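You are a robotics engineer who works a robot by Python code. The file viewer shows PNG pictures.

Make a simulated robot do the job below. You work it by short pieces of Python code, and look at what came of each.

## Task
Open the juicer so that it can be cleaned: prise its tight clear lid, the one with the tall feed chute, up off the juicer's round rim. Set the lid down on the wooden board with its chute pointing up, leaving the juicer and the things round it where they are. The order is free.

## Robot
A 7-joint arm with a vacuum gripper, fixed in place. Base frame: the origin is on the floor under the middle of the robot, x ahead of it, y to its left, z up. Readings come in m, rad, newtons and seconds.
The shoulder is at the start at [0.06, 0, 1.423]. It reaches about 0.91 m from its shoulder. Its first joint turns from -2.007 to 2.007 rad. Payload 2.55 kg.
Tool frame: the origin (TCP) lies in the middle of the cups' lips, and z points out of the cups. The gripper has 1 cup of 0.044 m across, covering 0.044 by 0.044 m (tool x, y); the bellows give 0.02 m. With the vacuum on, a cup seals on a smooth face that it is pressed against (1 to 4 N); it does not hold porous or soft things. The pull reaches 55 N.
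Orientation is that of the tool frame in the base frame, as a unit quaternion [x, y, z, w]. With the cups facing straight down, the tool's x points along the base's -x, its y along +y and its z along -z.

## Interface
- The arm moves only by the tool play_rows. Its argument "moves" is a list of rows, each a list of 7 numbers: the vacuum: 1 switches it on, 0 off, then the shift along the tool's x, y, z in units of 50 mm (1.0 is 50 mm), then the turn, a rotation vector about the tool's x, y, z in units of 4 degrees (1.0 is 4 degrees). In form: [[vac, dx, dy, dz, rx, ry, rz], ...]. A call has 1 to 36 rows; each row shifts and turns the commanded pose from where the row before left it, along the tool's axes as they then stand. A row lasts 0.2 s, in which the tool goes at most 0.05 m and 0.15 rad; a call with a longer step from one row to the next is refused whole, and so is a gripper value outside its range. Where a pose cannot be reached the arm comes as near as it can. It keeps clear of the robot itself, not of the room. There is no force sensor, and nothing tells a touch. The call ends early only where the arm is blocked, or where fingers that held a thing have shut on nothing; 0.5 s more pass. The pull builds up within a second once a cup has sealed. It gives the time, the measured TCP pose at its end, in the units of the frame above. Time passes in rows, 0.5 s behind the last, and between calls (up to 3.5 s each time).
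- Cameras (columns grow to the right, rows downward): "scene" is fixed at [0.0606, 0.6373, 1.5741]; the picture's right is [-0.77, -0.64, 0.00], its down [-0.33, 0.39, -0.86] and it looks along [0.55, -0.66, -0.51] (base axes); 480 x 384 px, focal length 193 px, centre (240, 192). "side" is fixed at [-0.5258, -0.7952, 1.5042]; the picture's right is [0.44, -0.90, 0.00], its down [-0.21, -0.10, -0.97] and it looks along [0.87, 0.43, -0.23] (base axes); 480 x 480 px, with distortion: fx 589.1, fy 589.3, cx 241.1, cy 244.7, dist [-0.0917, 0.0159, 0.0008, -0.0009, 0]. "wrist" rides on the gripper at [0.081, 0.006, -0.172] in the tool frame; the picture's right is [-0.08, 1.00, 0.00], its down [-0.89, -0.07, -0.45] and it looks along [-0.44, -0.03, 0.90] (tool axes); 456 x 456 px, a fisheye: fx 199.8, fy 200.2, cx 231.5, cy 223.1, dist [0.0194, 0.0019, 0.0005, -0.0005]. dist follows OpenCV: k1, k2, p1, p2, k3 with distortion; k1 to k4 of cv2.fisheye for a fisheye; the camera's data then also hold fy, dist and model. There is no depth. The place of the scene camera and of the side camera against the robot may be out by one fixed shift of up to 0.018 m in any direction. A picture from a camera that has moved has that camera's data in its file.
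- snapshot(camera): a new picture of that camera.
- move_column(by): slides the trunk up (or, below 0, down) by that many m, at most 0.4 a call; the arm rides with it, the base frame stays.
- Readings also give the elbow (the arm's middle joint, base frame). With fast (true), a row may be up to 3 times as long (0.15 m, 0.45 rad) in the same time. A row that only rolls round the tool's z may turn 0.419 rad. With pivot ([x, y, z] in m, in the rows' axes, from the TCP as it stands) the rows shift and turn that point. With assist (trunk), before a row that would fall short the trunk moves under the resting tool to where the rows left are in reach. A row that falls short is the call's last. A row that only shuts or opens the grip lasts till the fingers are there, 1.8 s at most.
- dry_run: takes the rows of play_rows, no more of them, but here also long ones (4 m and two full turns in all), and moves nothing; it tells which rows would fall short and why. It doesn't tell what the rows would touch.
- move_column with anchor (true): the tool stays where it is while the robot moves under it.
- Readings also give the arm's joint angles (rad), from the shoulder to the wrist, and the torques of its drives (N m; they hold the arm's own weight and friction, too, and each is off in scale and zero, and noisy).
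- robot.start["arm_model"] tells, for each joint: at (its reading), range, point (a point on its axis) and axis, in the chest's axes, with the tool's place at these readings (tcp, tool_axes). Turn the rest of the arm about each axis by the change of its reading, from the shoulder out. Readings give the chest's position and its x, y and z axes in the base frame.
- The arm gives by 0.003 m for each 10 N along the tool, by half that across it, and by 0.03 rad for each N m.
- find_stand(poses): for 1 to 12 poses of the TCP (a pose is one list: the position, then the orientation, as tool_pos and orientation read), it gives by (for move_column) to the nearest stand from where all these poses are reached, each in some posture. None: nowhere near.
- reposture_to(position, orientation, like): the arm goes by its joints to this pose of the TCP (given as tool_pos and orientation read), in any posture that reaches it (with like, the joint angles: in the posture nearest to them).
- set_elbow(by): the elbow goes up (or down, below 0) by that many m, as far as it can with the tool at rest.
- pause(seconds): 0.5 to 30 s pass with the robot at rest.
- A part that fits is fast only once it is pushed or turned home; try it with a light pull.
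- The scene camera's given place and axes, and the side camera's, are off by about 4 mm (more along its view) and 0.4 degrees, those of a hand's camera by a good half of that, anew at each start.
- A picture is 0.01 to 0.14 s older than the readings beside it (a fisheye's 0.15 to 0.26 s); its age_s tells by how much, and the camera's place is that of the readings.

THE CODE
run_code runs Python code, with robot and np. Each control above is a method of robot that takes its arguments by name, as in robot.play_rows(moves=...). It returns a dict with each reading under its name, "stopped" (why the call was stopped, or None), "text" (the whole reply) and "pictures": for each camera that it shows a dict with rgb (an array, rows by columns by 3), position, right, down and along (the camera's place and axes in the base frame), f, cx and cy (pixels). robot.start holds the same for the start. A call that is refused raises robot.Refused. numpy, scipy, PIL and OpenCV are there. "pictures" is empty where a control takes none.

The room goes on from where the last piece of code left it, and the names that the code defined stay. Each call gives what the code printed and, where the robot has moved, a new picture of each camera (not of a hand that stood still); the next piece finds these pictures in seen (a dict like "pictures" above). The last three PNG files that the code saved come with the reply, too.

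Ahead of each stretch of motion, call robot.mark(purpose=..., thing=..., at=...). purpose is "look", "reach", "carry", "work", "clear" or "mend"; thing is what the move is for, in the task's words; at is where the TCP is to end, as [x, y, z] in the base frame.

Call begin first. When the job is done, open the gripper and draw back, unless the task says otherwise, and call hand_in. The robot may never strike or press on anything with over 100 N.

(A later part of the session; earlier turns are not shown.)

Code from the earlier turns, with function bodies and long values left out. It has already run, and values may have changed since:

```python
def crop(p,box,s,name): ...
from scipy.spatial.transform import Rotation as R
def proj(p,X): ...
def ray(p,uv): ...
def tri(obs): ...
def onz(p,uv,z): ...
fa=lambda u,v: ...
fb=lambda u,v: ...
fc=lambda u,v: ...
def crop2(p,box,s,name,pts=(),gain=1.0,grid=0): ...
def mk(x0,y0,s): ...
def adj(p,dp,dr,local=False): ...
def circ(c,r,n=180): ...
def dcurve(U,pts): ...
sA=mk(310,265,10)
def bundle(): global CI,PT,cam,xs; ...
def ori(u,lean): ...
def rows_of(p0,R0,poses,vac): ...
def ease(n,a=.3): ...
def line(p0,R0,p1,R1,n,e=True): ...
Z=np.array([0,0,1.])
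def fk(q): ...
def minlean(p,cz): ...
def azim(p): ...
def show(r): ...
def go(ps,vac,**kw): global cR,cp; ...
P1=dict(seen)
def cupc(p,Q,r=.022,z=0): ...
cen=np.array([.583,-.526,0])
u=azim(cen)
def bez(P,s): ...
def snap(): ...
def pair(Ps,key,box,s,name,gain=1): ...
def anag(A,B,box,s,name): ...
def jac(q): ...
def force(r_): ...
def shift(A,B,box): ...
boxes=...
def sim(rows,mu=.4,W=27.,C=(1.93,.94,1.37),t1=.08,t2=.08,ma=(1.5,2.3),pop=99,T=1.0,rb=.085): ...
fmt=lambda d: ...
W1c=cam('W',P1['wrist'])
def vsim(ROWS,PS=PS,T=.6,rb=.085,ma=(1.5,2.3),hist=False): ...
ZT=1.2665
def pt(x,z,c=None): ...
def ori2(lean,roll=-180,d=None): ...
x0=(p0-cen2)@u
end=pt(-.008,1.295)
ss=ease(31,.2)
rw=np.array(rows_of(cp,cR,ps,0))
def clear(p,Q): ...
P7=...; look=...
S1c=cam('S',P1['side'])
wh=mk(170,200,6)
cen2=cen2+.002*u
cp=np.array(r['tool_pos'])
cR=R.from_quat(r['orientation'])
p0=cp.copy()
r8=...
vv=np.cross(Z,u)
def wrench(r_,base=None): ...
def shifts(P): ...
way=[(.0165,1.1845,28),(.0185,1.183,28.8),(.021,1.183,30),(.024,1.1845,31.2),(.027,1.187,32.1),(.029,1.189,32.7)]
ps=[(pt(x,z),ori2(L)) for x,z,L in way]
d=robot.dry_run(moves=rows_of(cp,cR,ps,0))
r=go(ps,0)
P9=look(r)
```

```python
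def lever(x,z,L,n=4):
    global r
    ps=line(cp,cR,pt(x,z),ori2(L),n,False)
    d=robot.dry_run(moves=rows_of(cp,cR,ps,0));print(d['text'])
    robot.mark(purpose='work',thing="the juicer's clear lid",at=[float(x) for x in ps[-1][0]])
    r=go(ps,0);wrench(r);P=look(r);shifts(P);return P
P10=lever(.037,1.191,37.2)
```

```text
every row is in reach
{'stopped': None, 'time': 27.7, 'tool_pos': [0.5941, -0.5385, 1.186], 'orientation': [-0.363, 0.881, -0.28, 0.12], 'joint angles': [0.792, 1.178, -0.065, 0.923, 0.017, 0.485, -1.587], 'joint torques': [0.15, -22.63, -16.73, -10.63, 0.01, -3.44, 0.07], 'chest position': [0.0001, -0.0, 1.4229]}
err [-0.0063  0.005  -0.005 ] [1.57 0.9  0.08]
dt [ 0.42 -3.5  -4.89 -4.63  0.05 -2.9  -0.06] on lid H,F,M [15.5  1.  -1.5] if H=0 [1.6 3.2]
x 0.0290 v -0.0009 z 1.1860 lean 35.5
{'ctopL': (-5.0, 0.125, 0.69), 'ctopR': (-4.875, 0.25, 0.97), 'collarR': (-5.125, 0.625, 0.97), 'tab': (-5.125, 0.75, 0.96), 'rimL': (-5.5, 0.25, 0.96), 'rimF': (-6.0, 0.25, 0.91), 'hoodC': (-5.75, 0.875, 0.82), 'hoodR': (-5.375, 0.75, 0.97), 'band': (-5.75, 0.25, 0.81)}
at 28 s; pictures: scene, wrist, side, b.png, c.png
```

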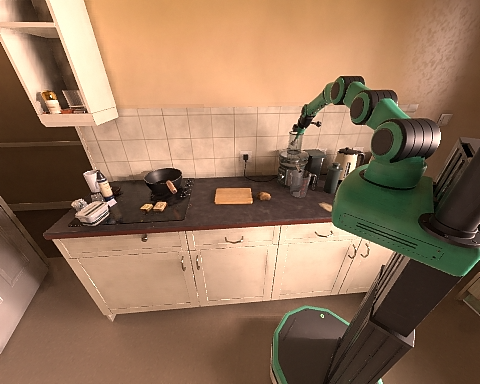

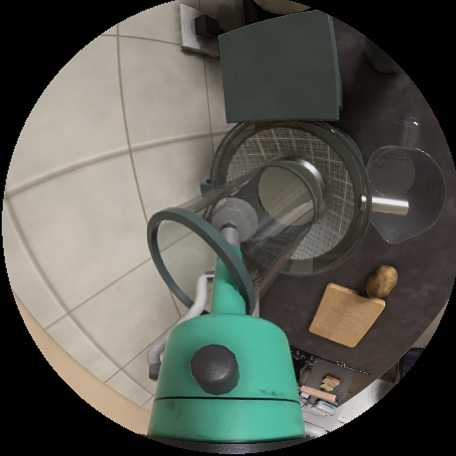

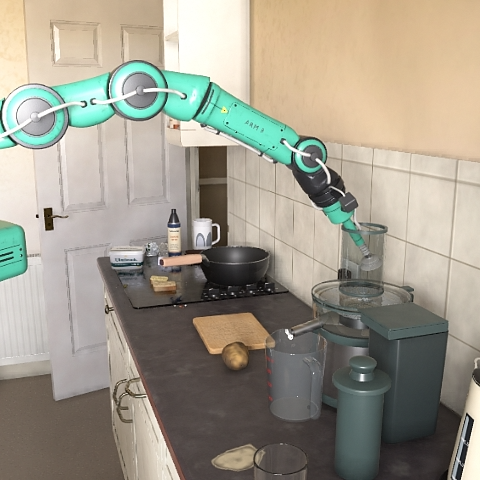

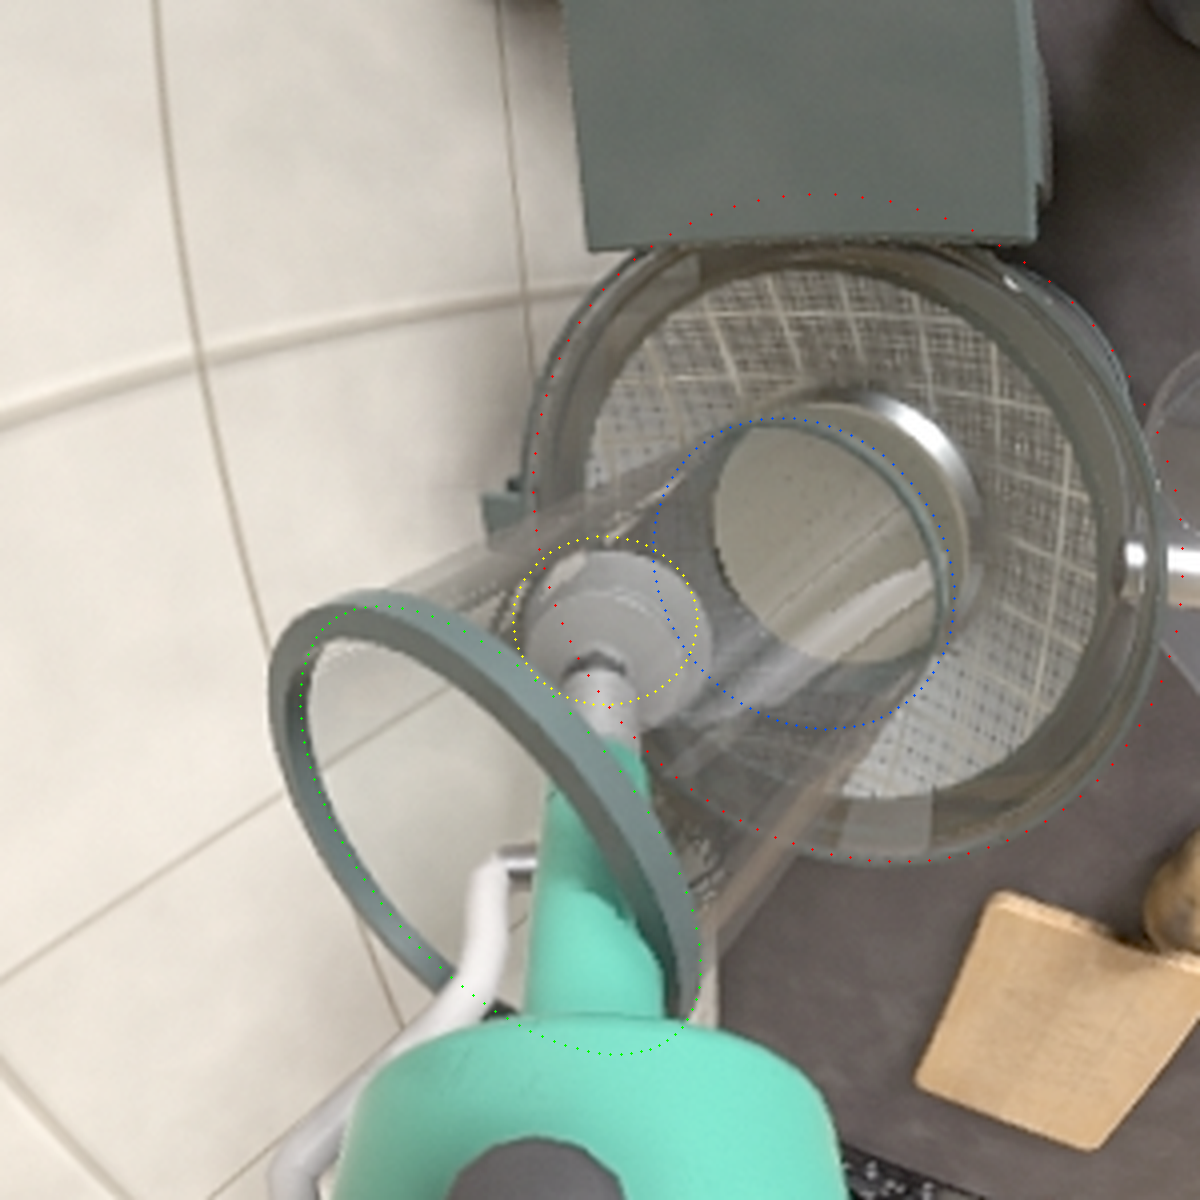

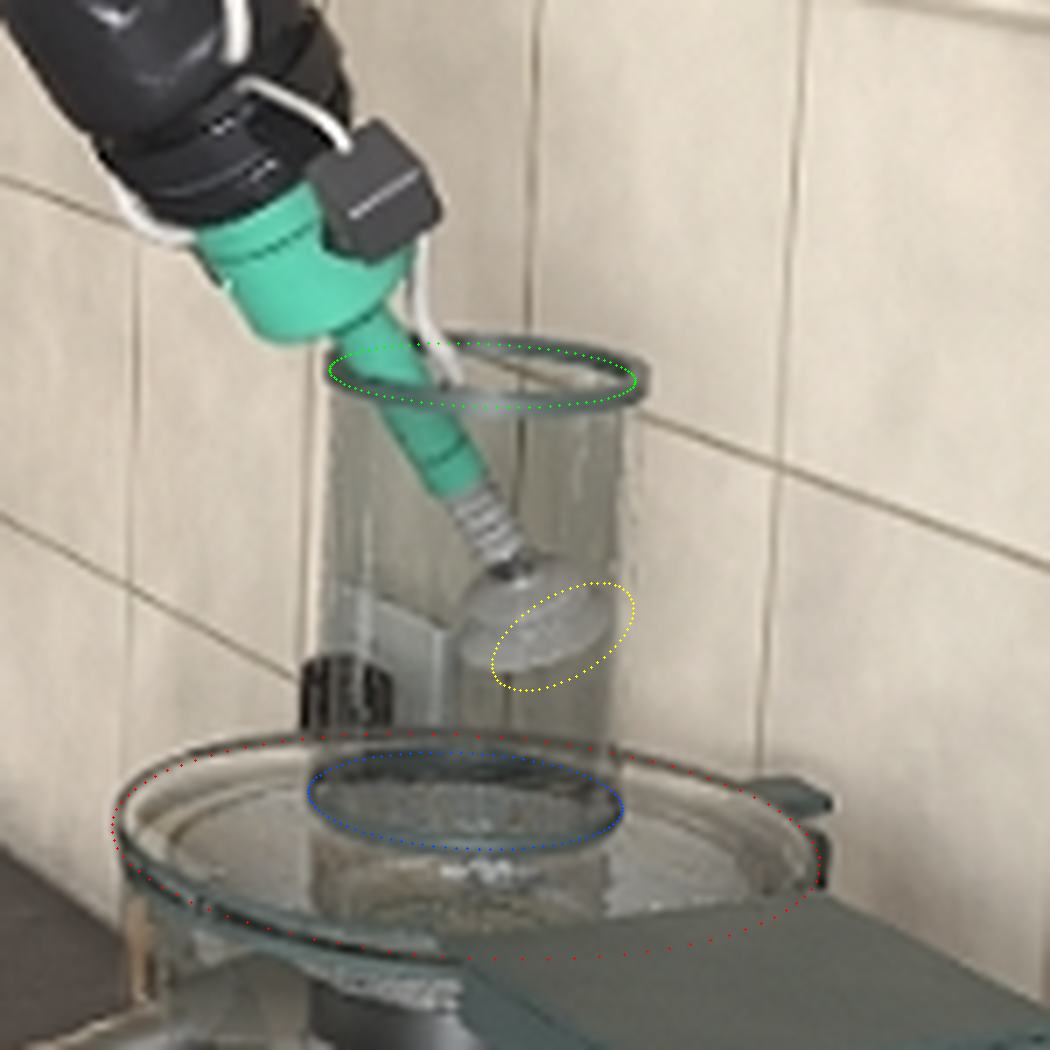

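```python
P11=lever(.046,1.198,42.0)
```

```text
every row is in reach
{'stopped': None, 'time': 28.9, 'tool_pos': [0.5998, -0.5422, 1.1925], 'orientation': [-0.359, 0.871, -0.31, 0.129], 'joint angles': [0.792, 1.145, -0.038, 0.972, 0.017, 0.379, -1.588], 'joint torques': [0.2, -23.64, -18.25, -12.08, 0.02, -4.43, 0.11], 'chest position': [0.0004, -0.0002, 1.423]}
err [-0.007   0.0077 -0.0055] [ 2.05  1.86 -0.01]
dt [ 0.47 -4.51 -6.41 -6.08  0.06 -3.89 -0.02] on lid H,F,M [18.8  0.9 -1.4] if H=0 [1.9 4.3]
x 0.0356 v 0.0005 z 1.1925 lean 39.2
{'ctopL': (-4.0, -0.25, 0.69), 'ctopR': (-4.125, 0.125, 0.98), 'collarR': (-4.625, 0.5, 0.97), 'tab': (-4.625, 0.875, 0.97), 'rimL': (-5.0, -0.125, 0.97), 'rimF': (-4.875, 0.0, 0.93), 'hoodC': (-5.0, 0.125, 0.86), 'hoodR': (-4.75, 0.75, 0.98), 'band': (-5.375, -0.125, 0.82)}
at 29 s; pictures: scene, wrist, side, b.png, c.png
```

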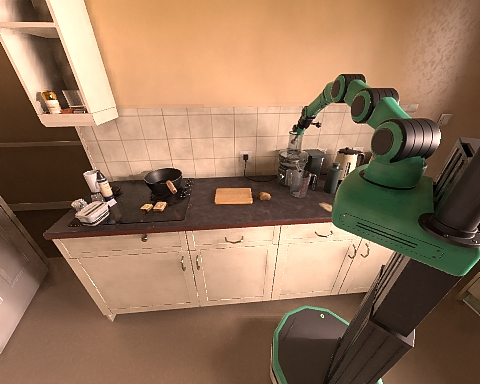

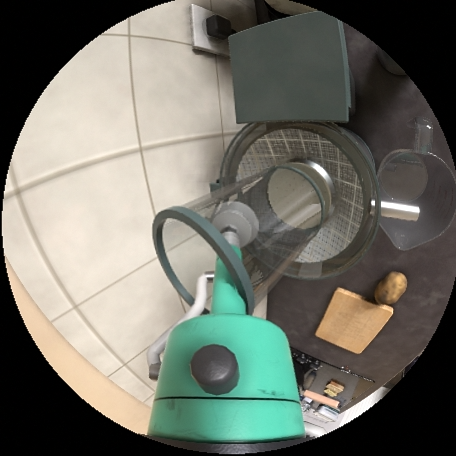

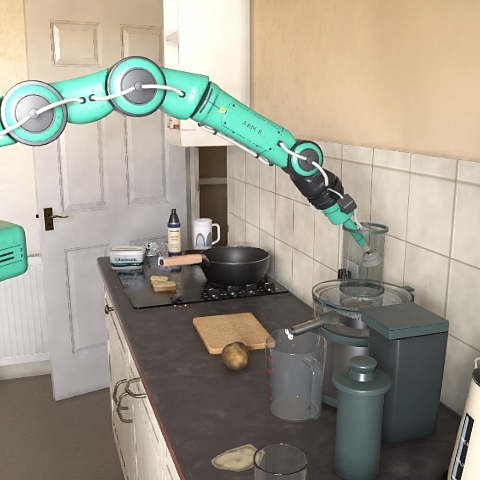

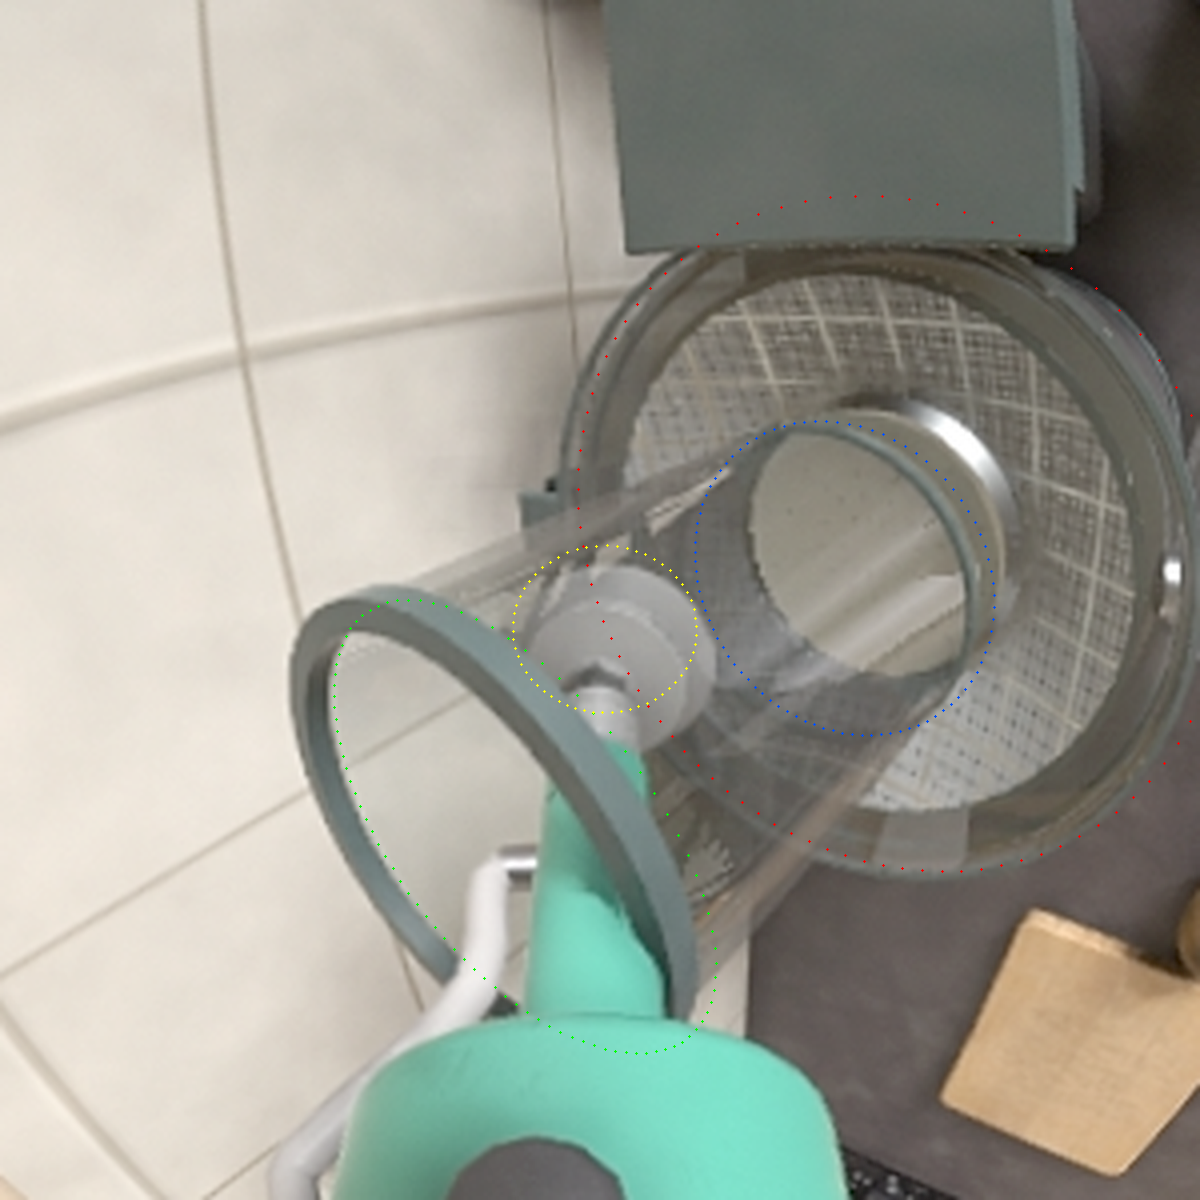

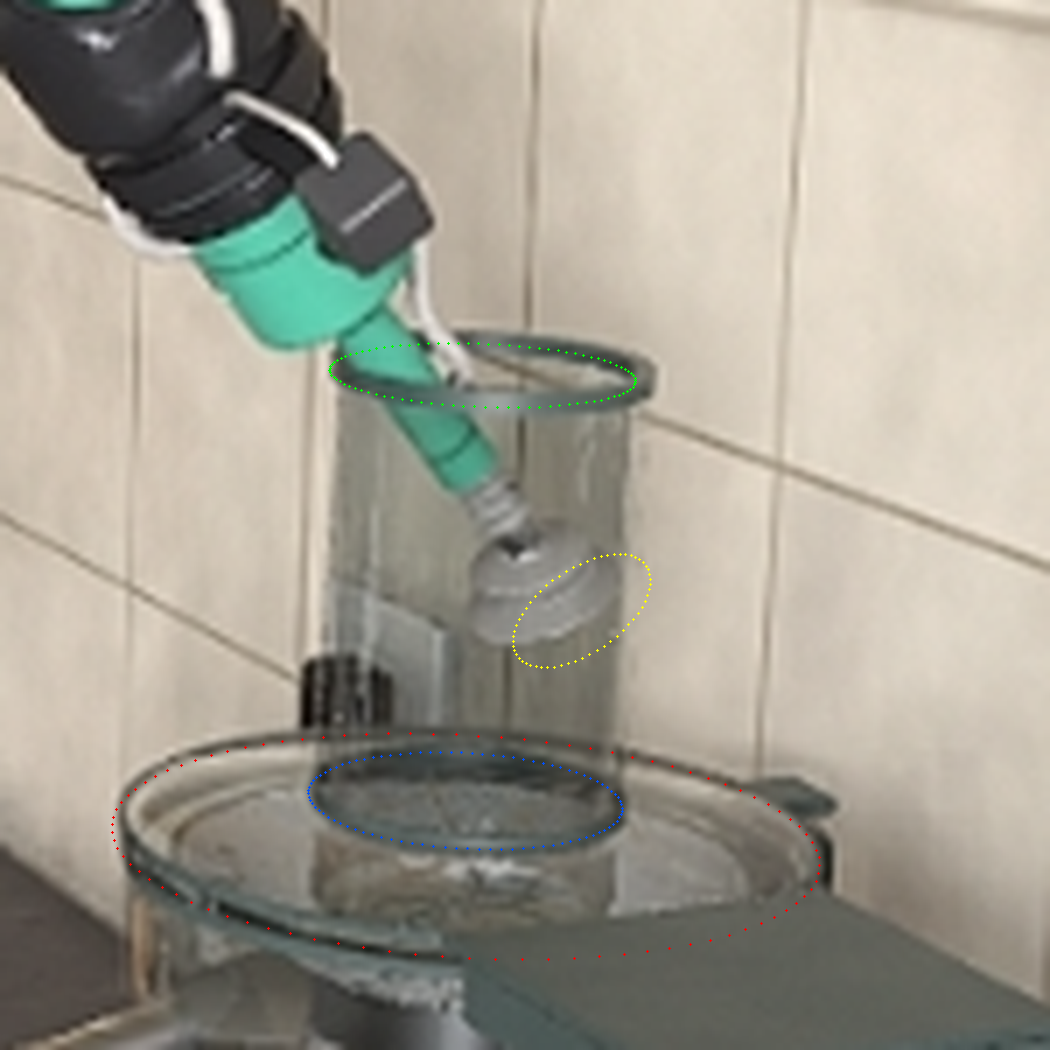

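```python
P12=lever(.049,1.200,45.5)
```

```text
every row is in reach
{'stopped': None, 'time': 29.9, 'tool_pos': [0.6012, -0.5456, 1.1947], 'orientation': [-0.354, 0.861, -0.337, 0.143], 'joint angles': [0.792, 1.107, -0.01, 1.031, 0.04, 0.264, -1.609], 'joint torques': [-0.22, -22.45, -16.48, -10.81, 0.02, -4.05, 0.09], 'chest position': [-0.0012, 0.0009, 1.4235]}
err [-0.0077  0.0064 -0.0053] [2.13 1.5  0.02]
dt [ 0.05 -3.32 -4.64 -4.81  0.06 -3.51 -0.04] on lid H,F,M [12.2 -0.7  0.4] if H=0 [0.1 4. ]
x 0.0390 v -0.0009 z 1.1947 lean 42.9
{'ctopL': (-4.625, -0.25, 0.68), 'ctopR': (-4.5, 0.25, 0.98), 'collarR': (-4.875, 0.5, 0.98), 'tab': (-5.0, 0.75, 0.97), 'rimL': (-5.125, 0.125, 0.96), 'rimF': (-5.375, 0.125, 0.92), 'hoodC': (-5.375, 0.5, 0.81), 'hoodR': (-5.125, 0.75, 0.98), 'band': (-5.5, 0.125, 0.81)}
at 30 s; pictures: scene, wrist, side, b.png, c.png
```

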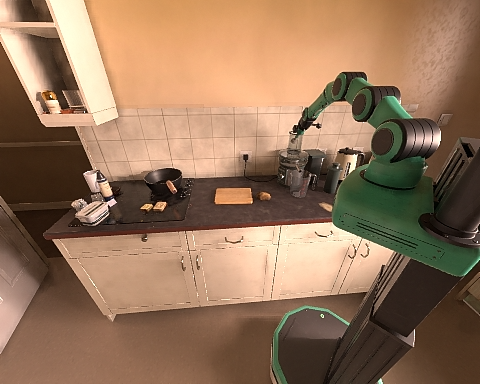

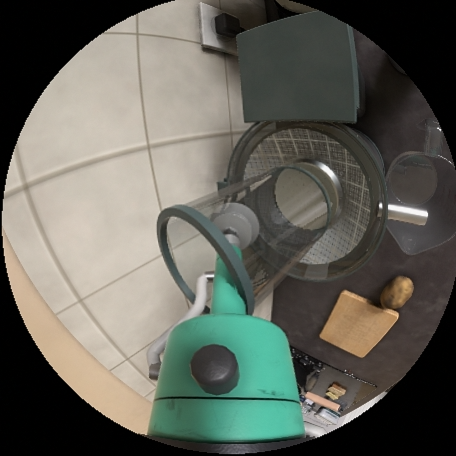

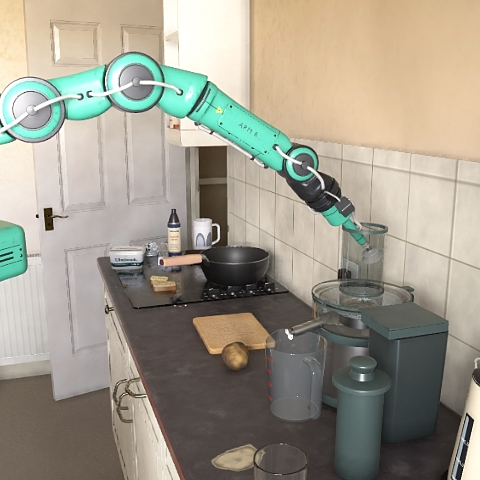

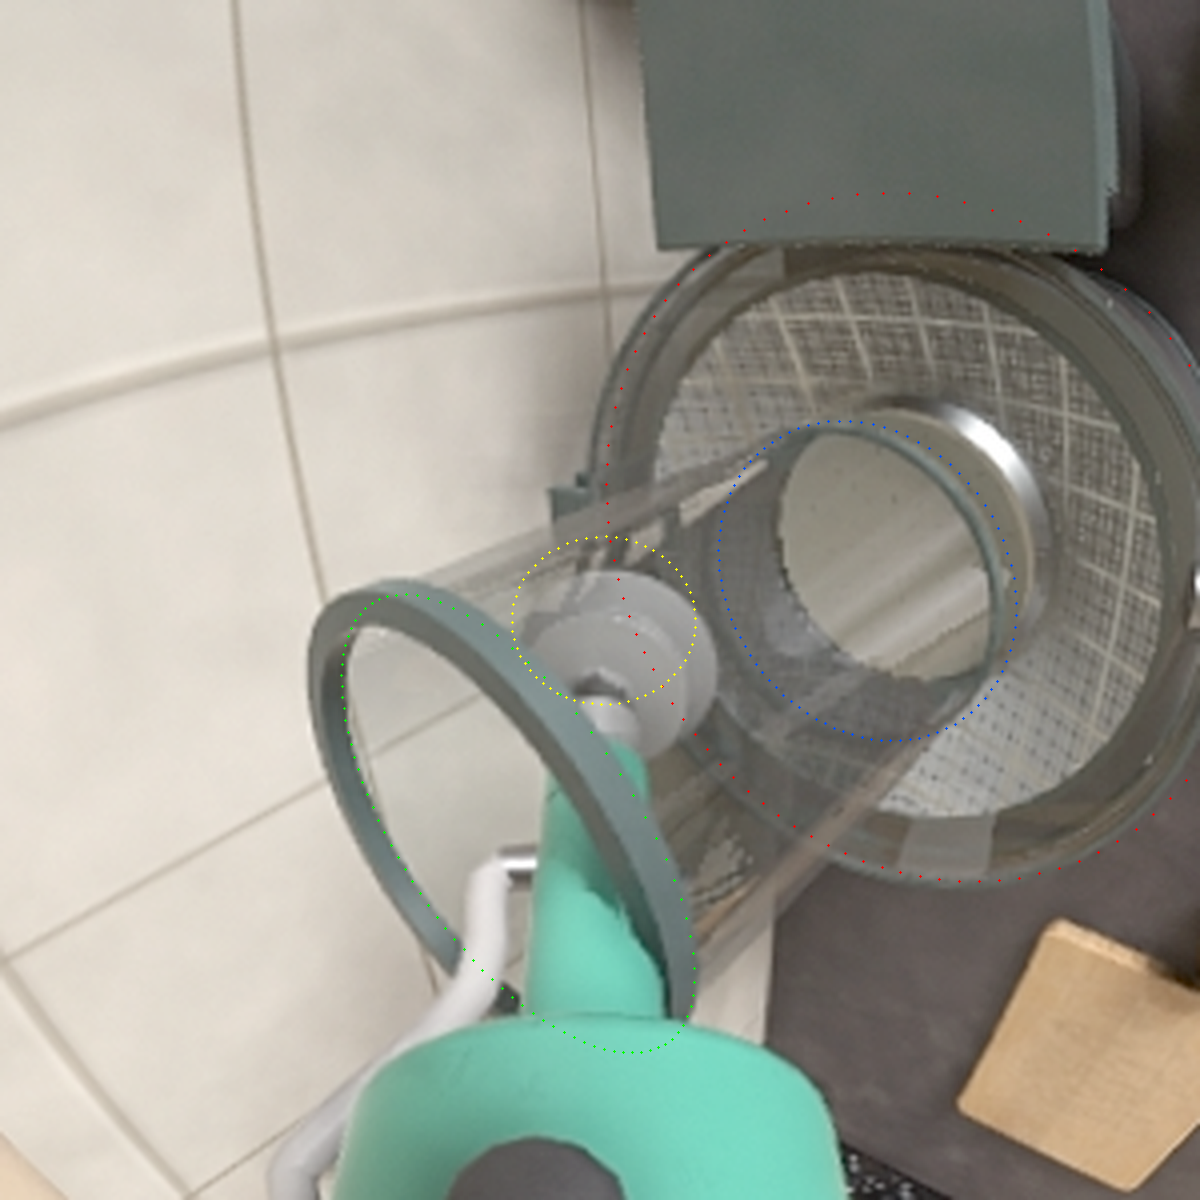

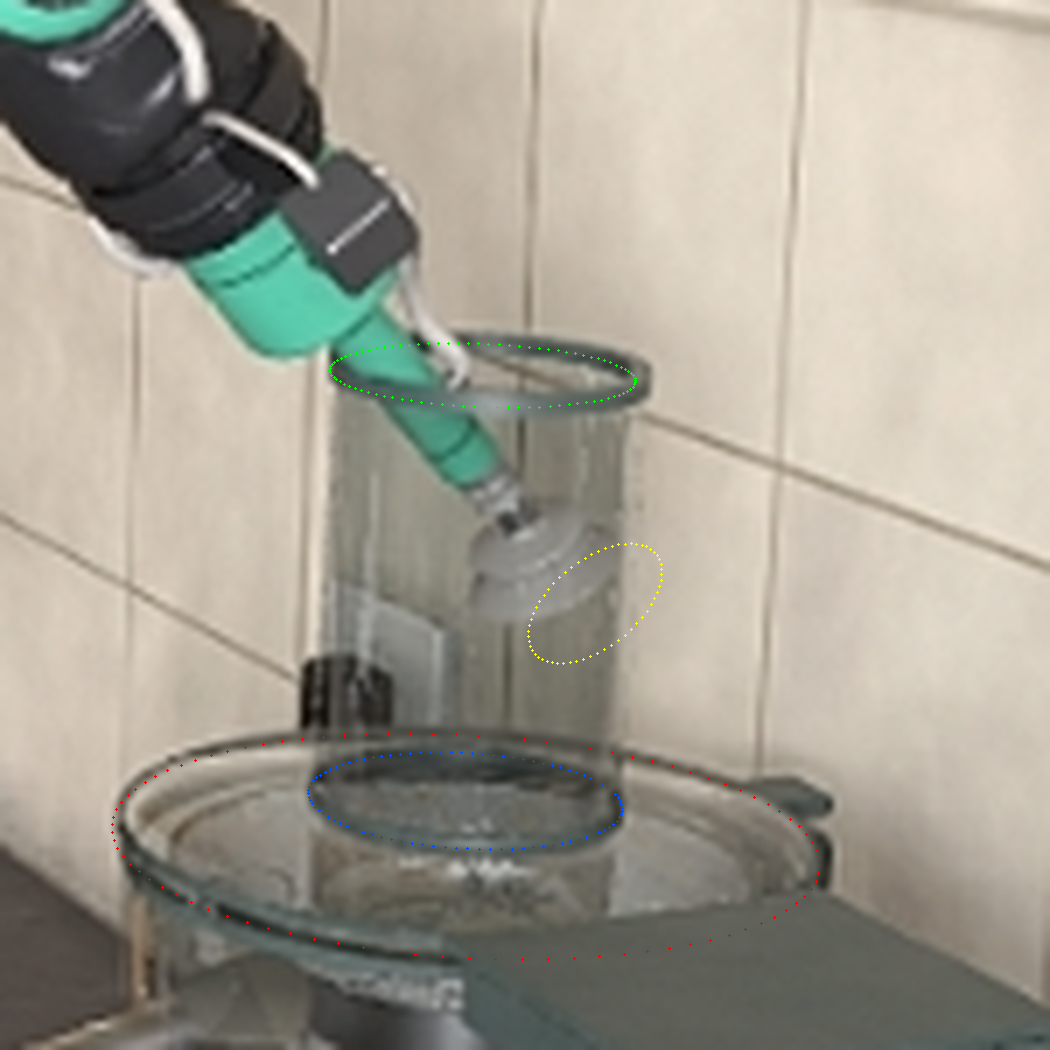

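```python
P13=lever(.052,1.203,49.0)
```

```text
every row is in reach
{'stopped': None, 'time': 31.1, 'tool_pos': [0.6036, -0.5481, 1.1986], 'orientation': [-0.349, 0.851, -0.362, 0.15], 'joint angles': [0.789, 1.082, 0.01, 1.079, 0.003, 0.168, -1.571], 'joint torques': [-1.17, -22.4, -16.87, -11.29, 0.07, -4.39, 0.16], 'chest position': [-0.0013, 0.0011, 1.4234]}
err [-0.0074  0.006  -0.0044] [ 2.13  1.9  -0.19]
dt [-0.9  -3.27 -5.03 -5.29  0.11 -3.85  0.03] on lid H,F,M [14.2 -1.6  0.4] if H=0 [-0.4  4.6]
x 0.0425 v -0.0010 z 1.1986 lean 46.2
{'ctopL': (-5.0, -0.25, 0.69), 'ctopR': (-4.875, 0.25, 0.97), 'collarR': (-5.0, 0.5, 0.97), 'tab': (-5.0, 0.75, 0.97), 'rimL': (-5.375, 0.25, 0.96), 'rimF': (-5.625, 0.25, 0.9), 'hoodC': (-5.75, 0.625, 0.81), 'hoodR': (-5.25, 0.875, 0.97), 'band': (-5.875, 0.125, 0.82)}
at 31 s; pictures: scene, wrist, side, b.png, c.png
```

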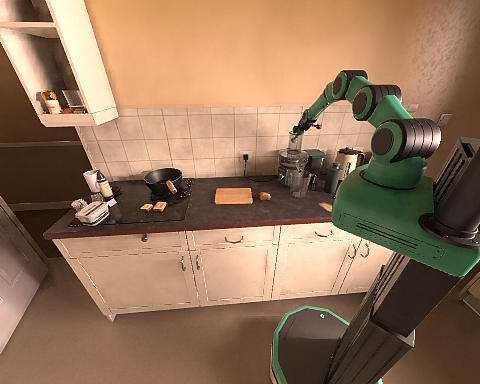

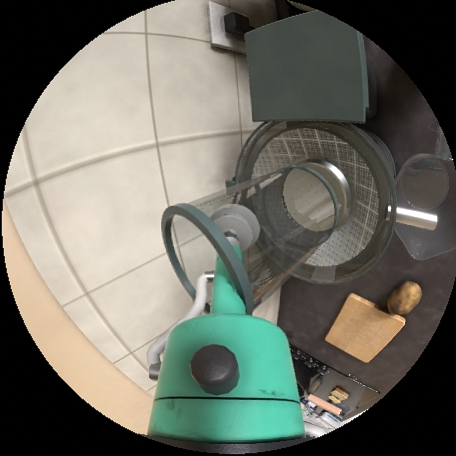

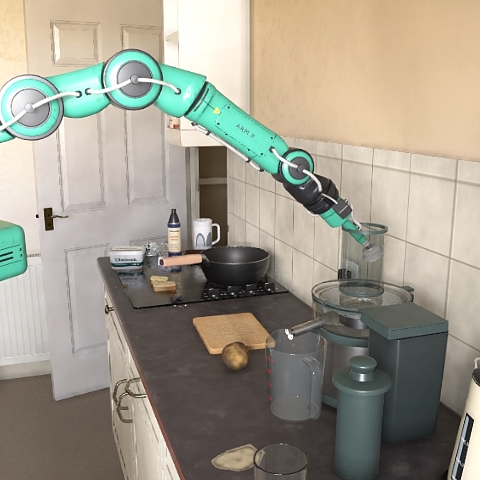

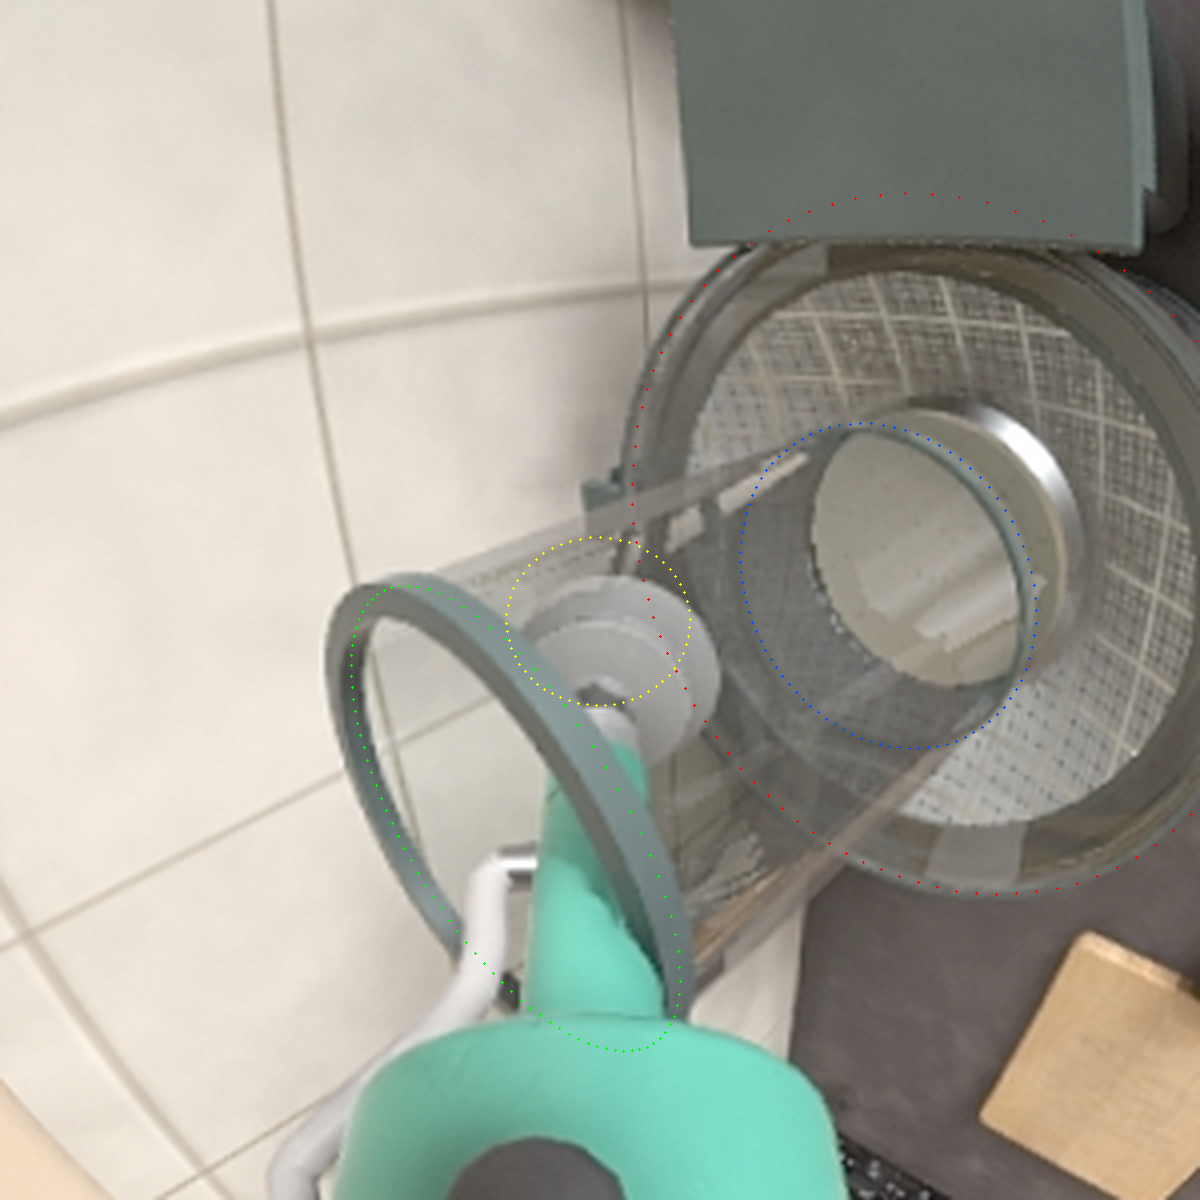

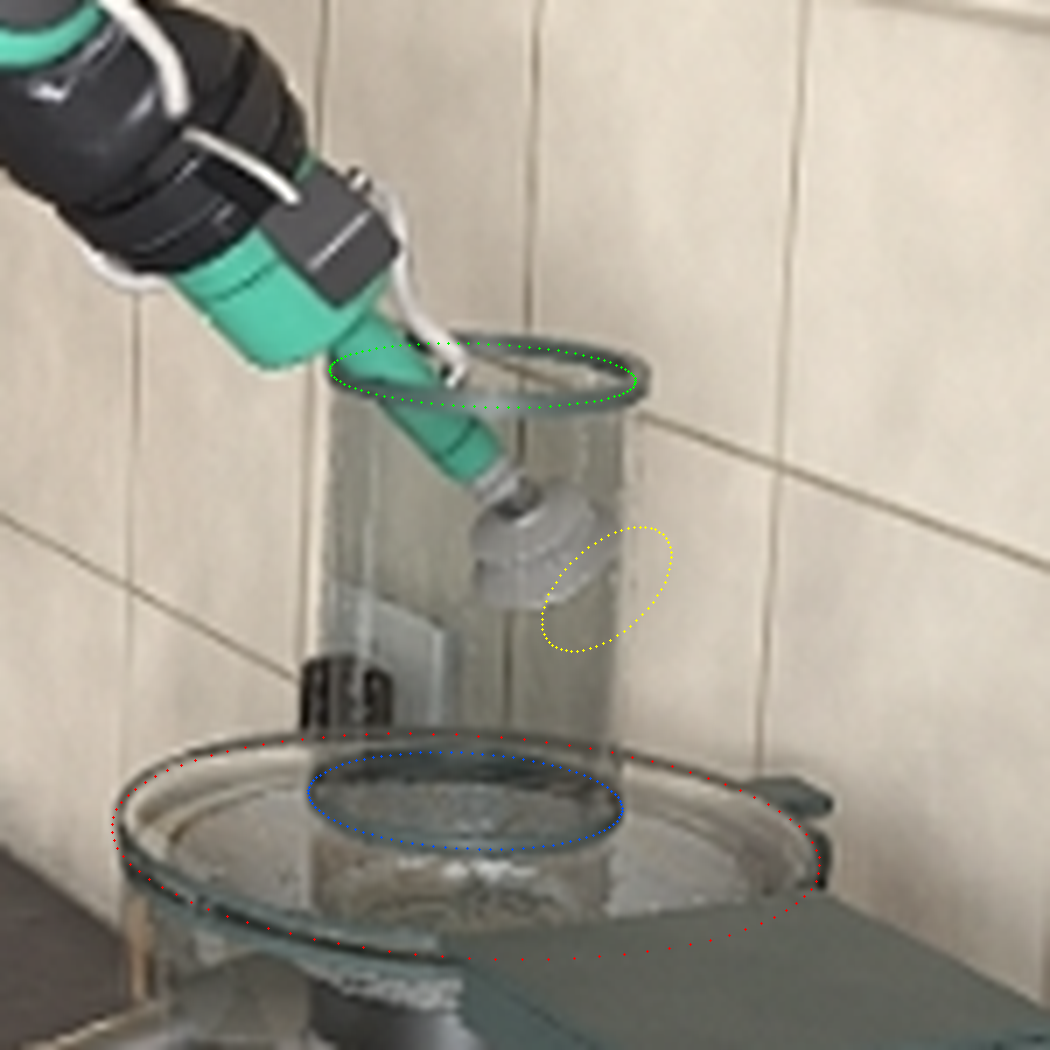

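```python
P14=lever(.053,1.203,53.0)
```

```text
every row is in reach
{'stopped': None, 'time': 32.4, 'tool_pos': [0.5992, -0.5511, 1.2013], 'orientation': [-0.347, 0.844, -0.379, 0.154], 'joint angles': [0.799, 1.002, 0.113, 1.063, 0.035, 0.122, -1.611], 'joint torques': [3.91, -20.02, -15.32, -10.22, -0.05, -4.66, -0.03], 'chest position': [-0.0005, 0.0028, 1.4109]}
err [-0.0125  0.0038 -0.0017] [ 3.22  3.44 -0.25]
dt [ 4.18 -0.89 -3.48 -4.22 -0.01 -4.12 -0.16] on lid H,F,M [14.  -6.   1.5] if H=0 [-4.9  5.5]
x 0.0415 v -0.0062 z 1.2013 lean 48.3
{'ctopL': (-5.0, 0.375, 0.66), 'ctopR': (-4.25, 0.625, 0.97), 'collarR': (-4.75, 0.375, 0.96), 'tab': (-4.25, 0.75, 0.96), 'rimL': (-5.25, 0.75, 0.96), 'rimF': (-4.875, 1.25, 0.91), 'hoodC': (-6.5, 3.125, 0.84), 'hoodR': (-5.5, 2.625, 0.95), 'band': (-5.25, 1.0, 0.8)}
at 32 s; pictures: scene, wrist, side, b.png, c.png
```

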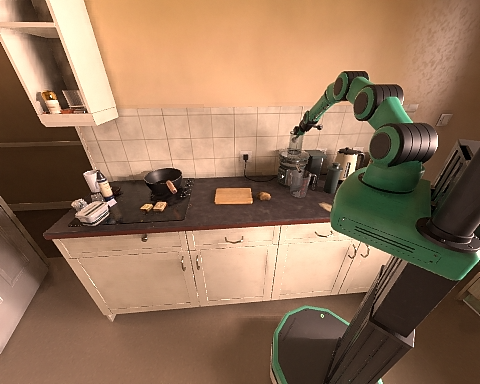

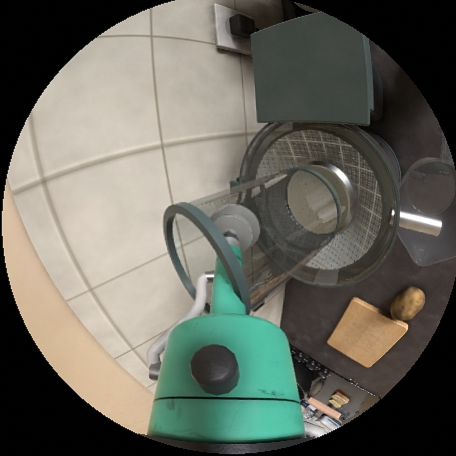

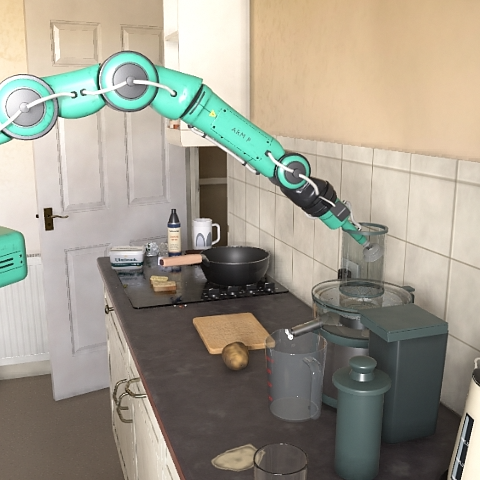

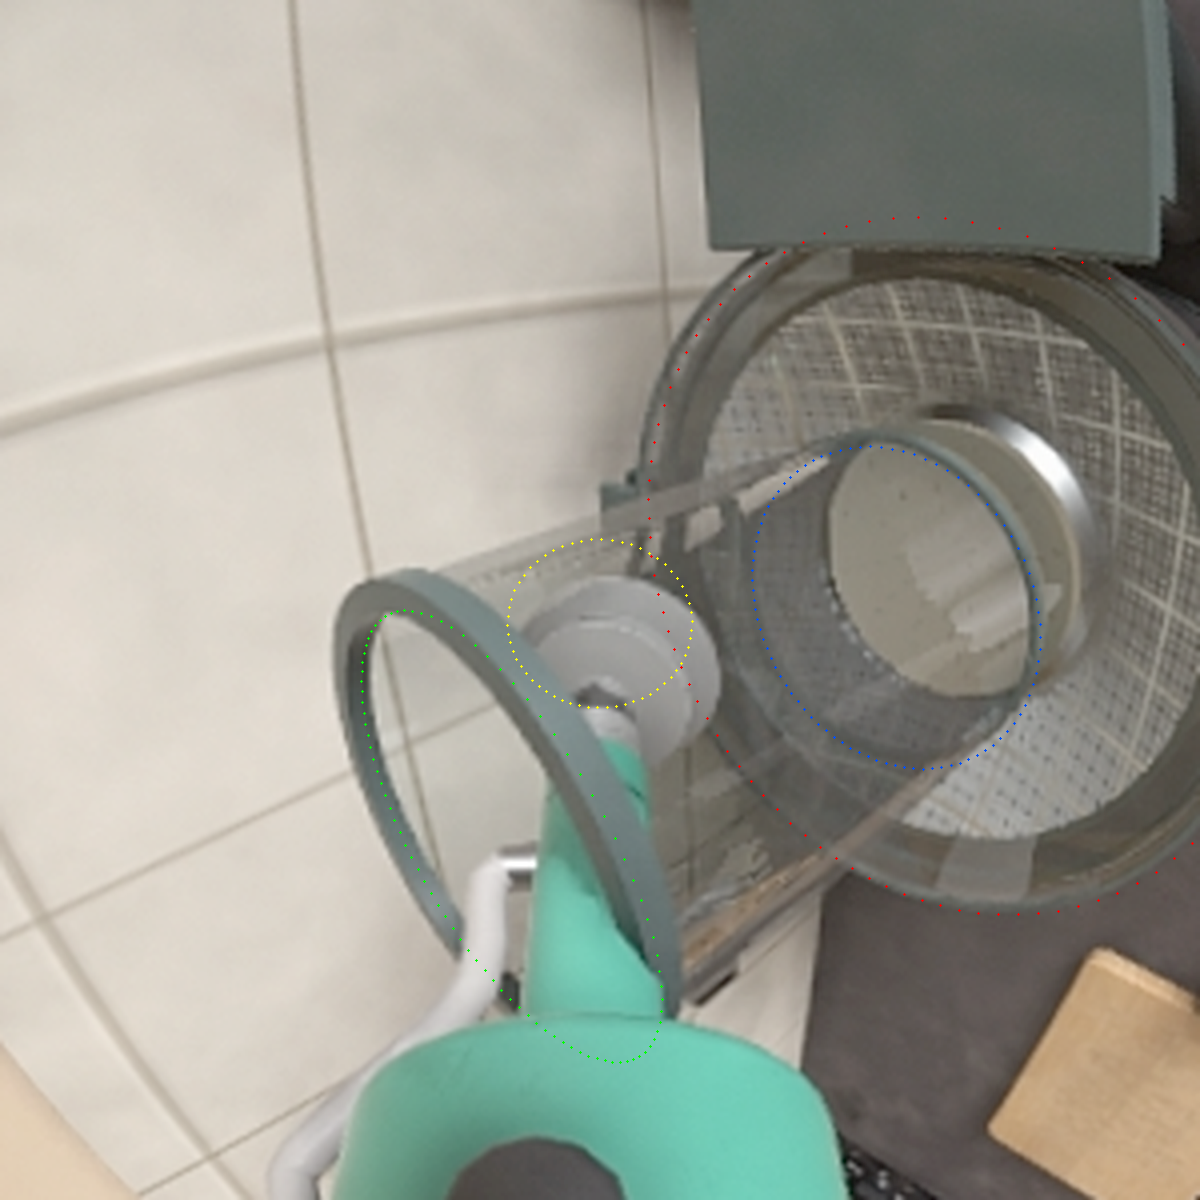

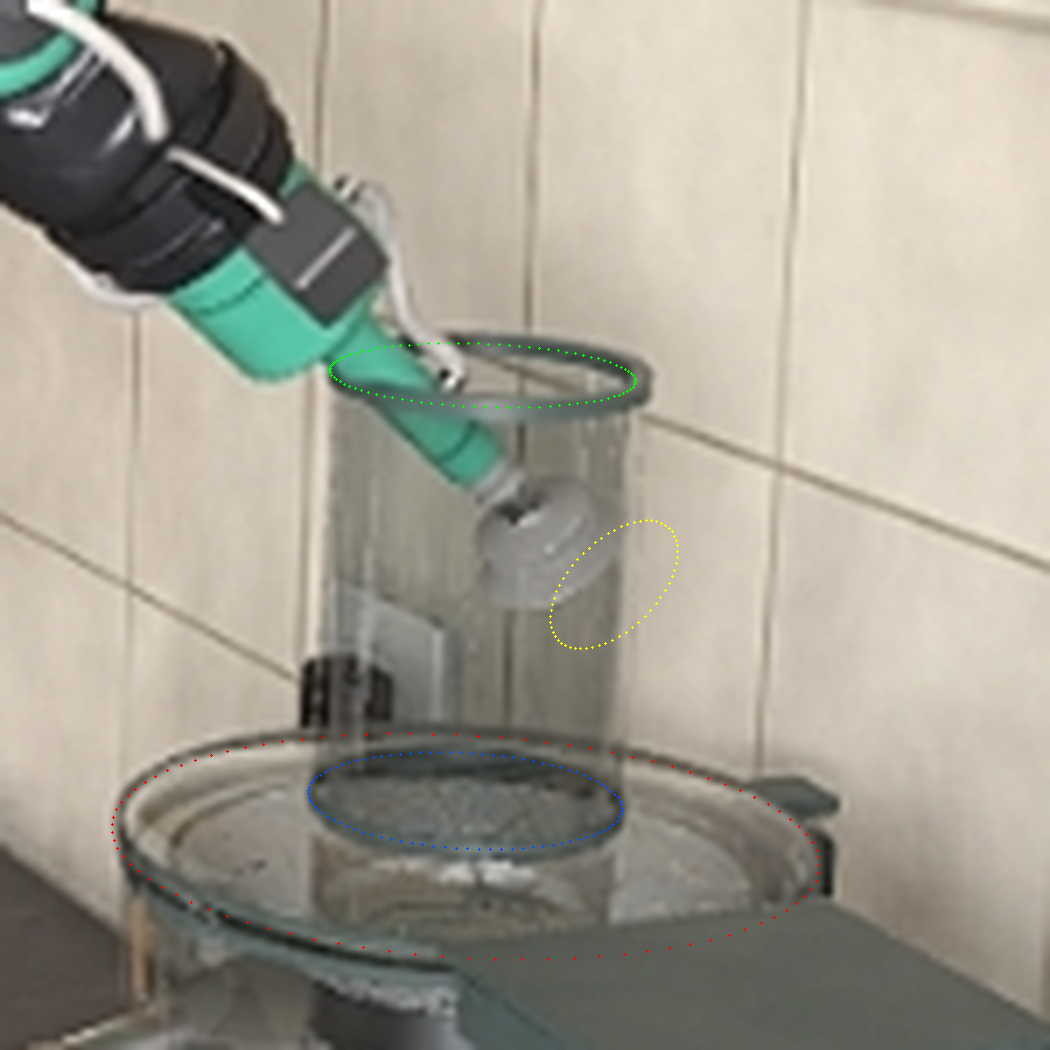

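```python
P15=lever(.039,1.173,37.0,8)
```

```text
every row is in reach
{'stopped': None, 'time': 34.3, 'tool_pos': [0.6, -0.5435, 1.1799], 'orientation': [-0.359, 0.876, -0.298, 0.12], 'joint angles': [0.787, 1.148, 0.019, 0.866, -0.012, 0.457, -1.555], 'joint torques': [0.97, -15.04, -8.98, -4.31, -0.02, -0.56, 0.03], 'chest position': [0.0006, 0.0007, 1.412]}
err [-0.0018  0.0014  0.0069] [-0.5  -0.19 -0.36]
dt [ 1.24  4.09  2.86  1.69  0.02 -0.02 -0.1 ] on lid H,F,M [ 3.4 -6.9  0. ] if H=0 [-6.8  1. ]
x 0.0367 v -0.0003 z 1.1799 lean 37.5
{'ctopL': (-5.0, 0.75, 0.74), 'ctopR': (-5.625, 0.25, 0.97), 'collarR': (-5.375, 0.375, 0.97), 'tab': (-4.875, 0.75, 0.97), 'rimL': (-5.75, 0.625, 0.96), 'rimF': (-5.25, 0.75, 0.91), 'hoodC': (-9.0, 1.125, 0.87), 'hoodR': (-5.5, 9.875, 0.91), 'band': (-5.375, 0.75, 0.81)}
at 34 s; pictures: scene, wrist, side, b.png, c.png
```

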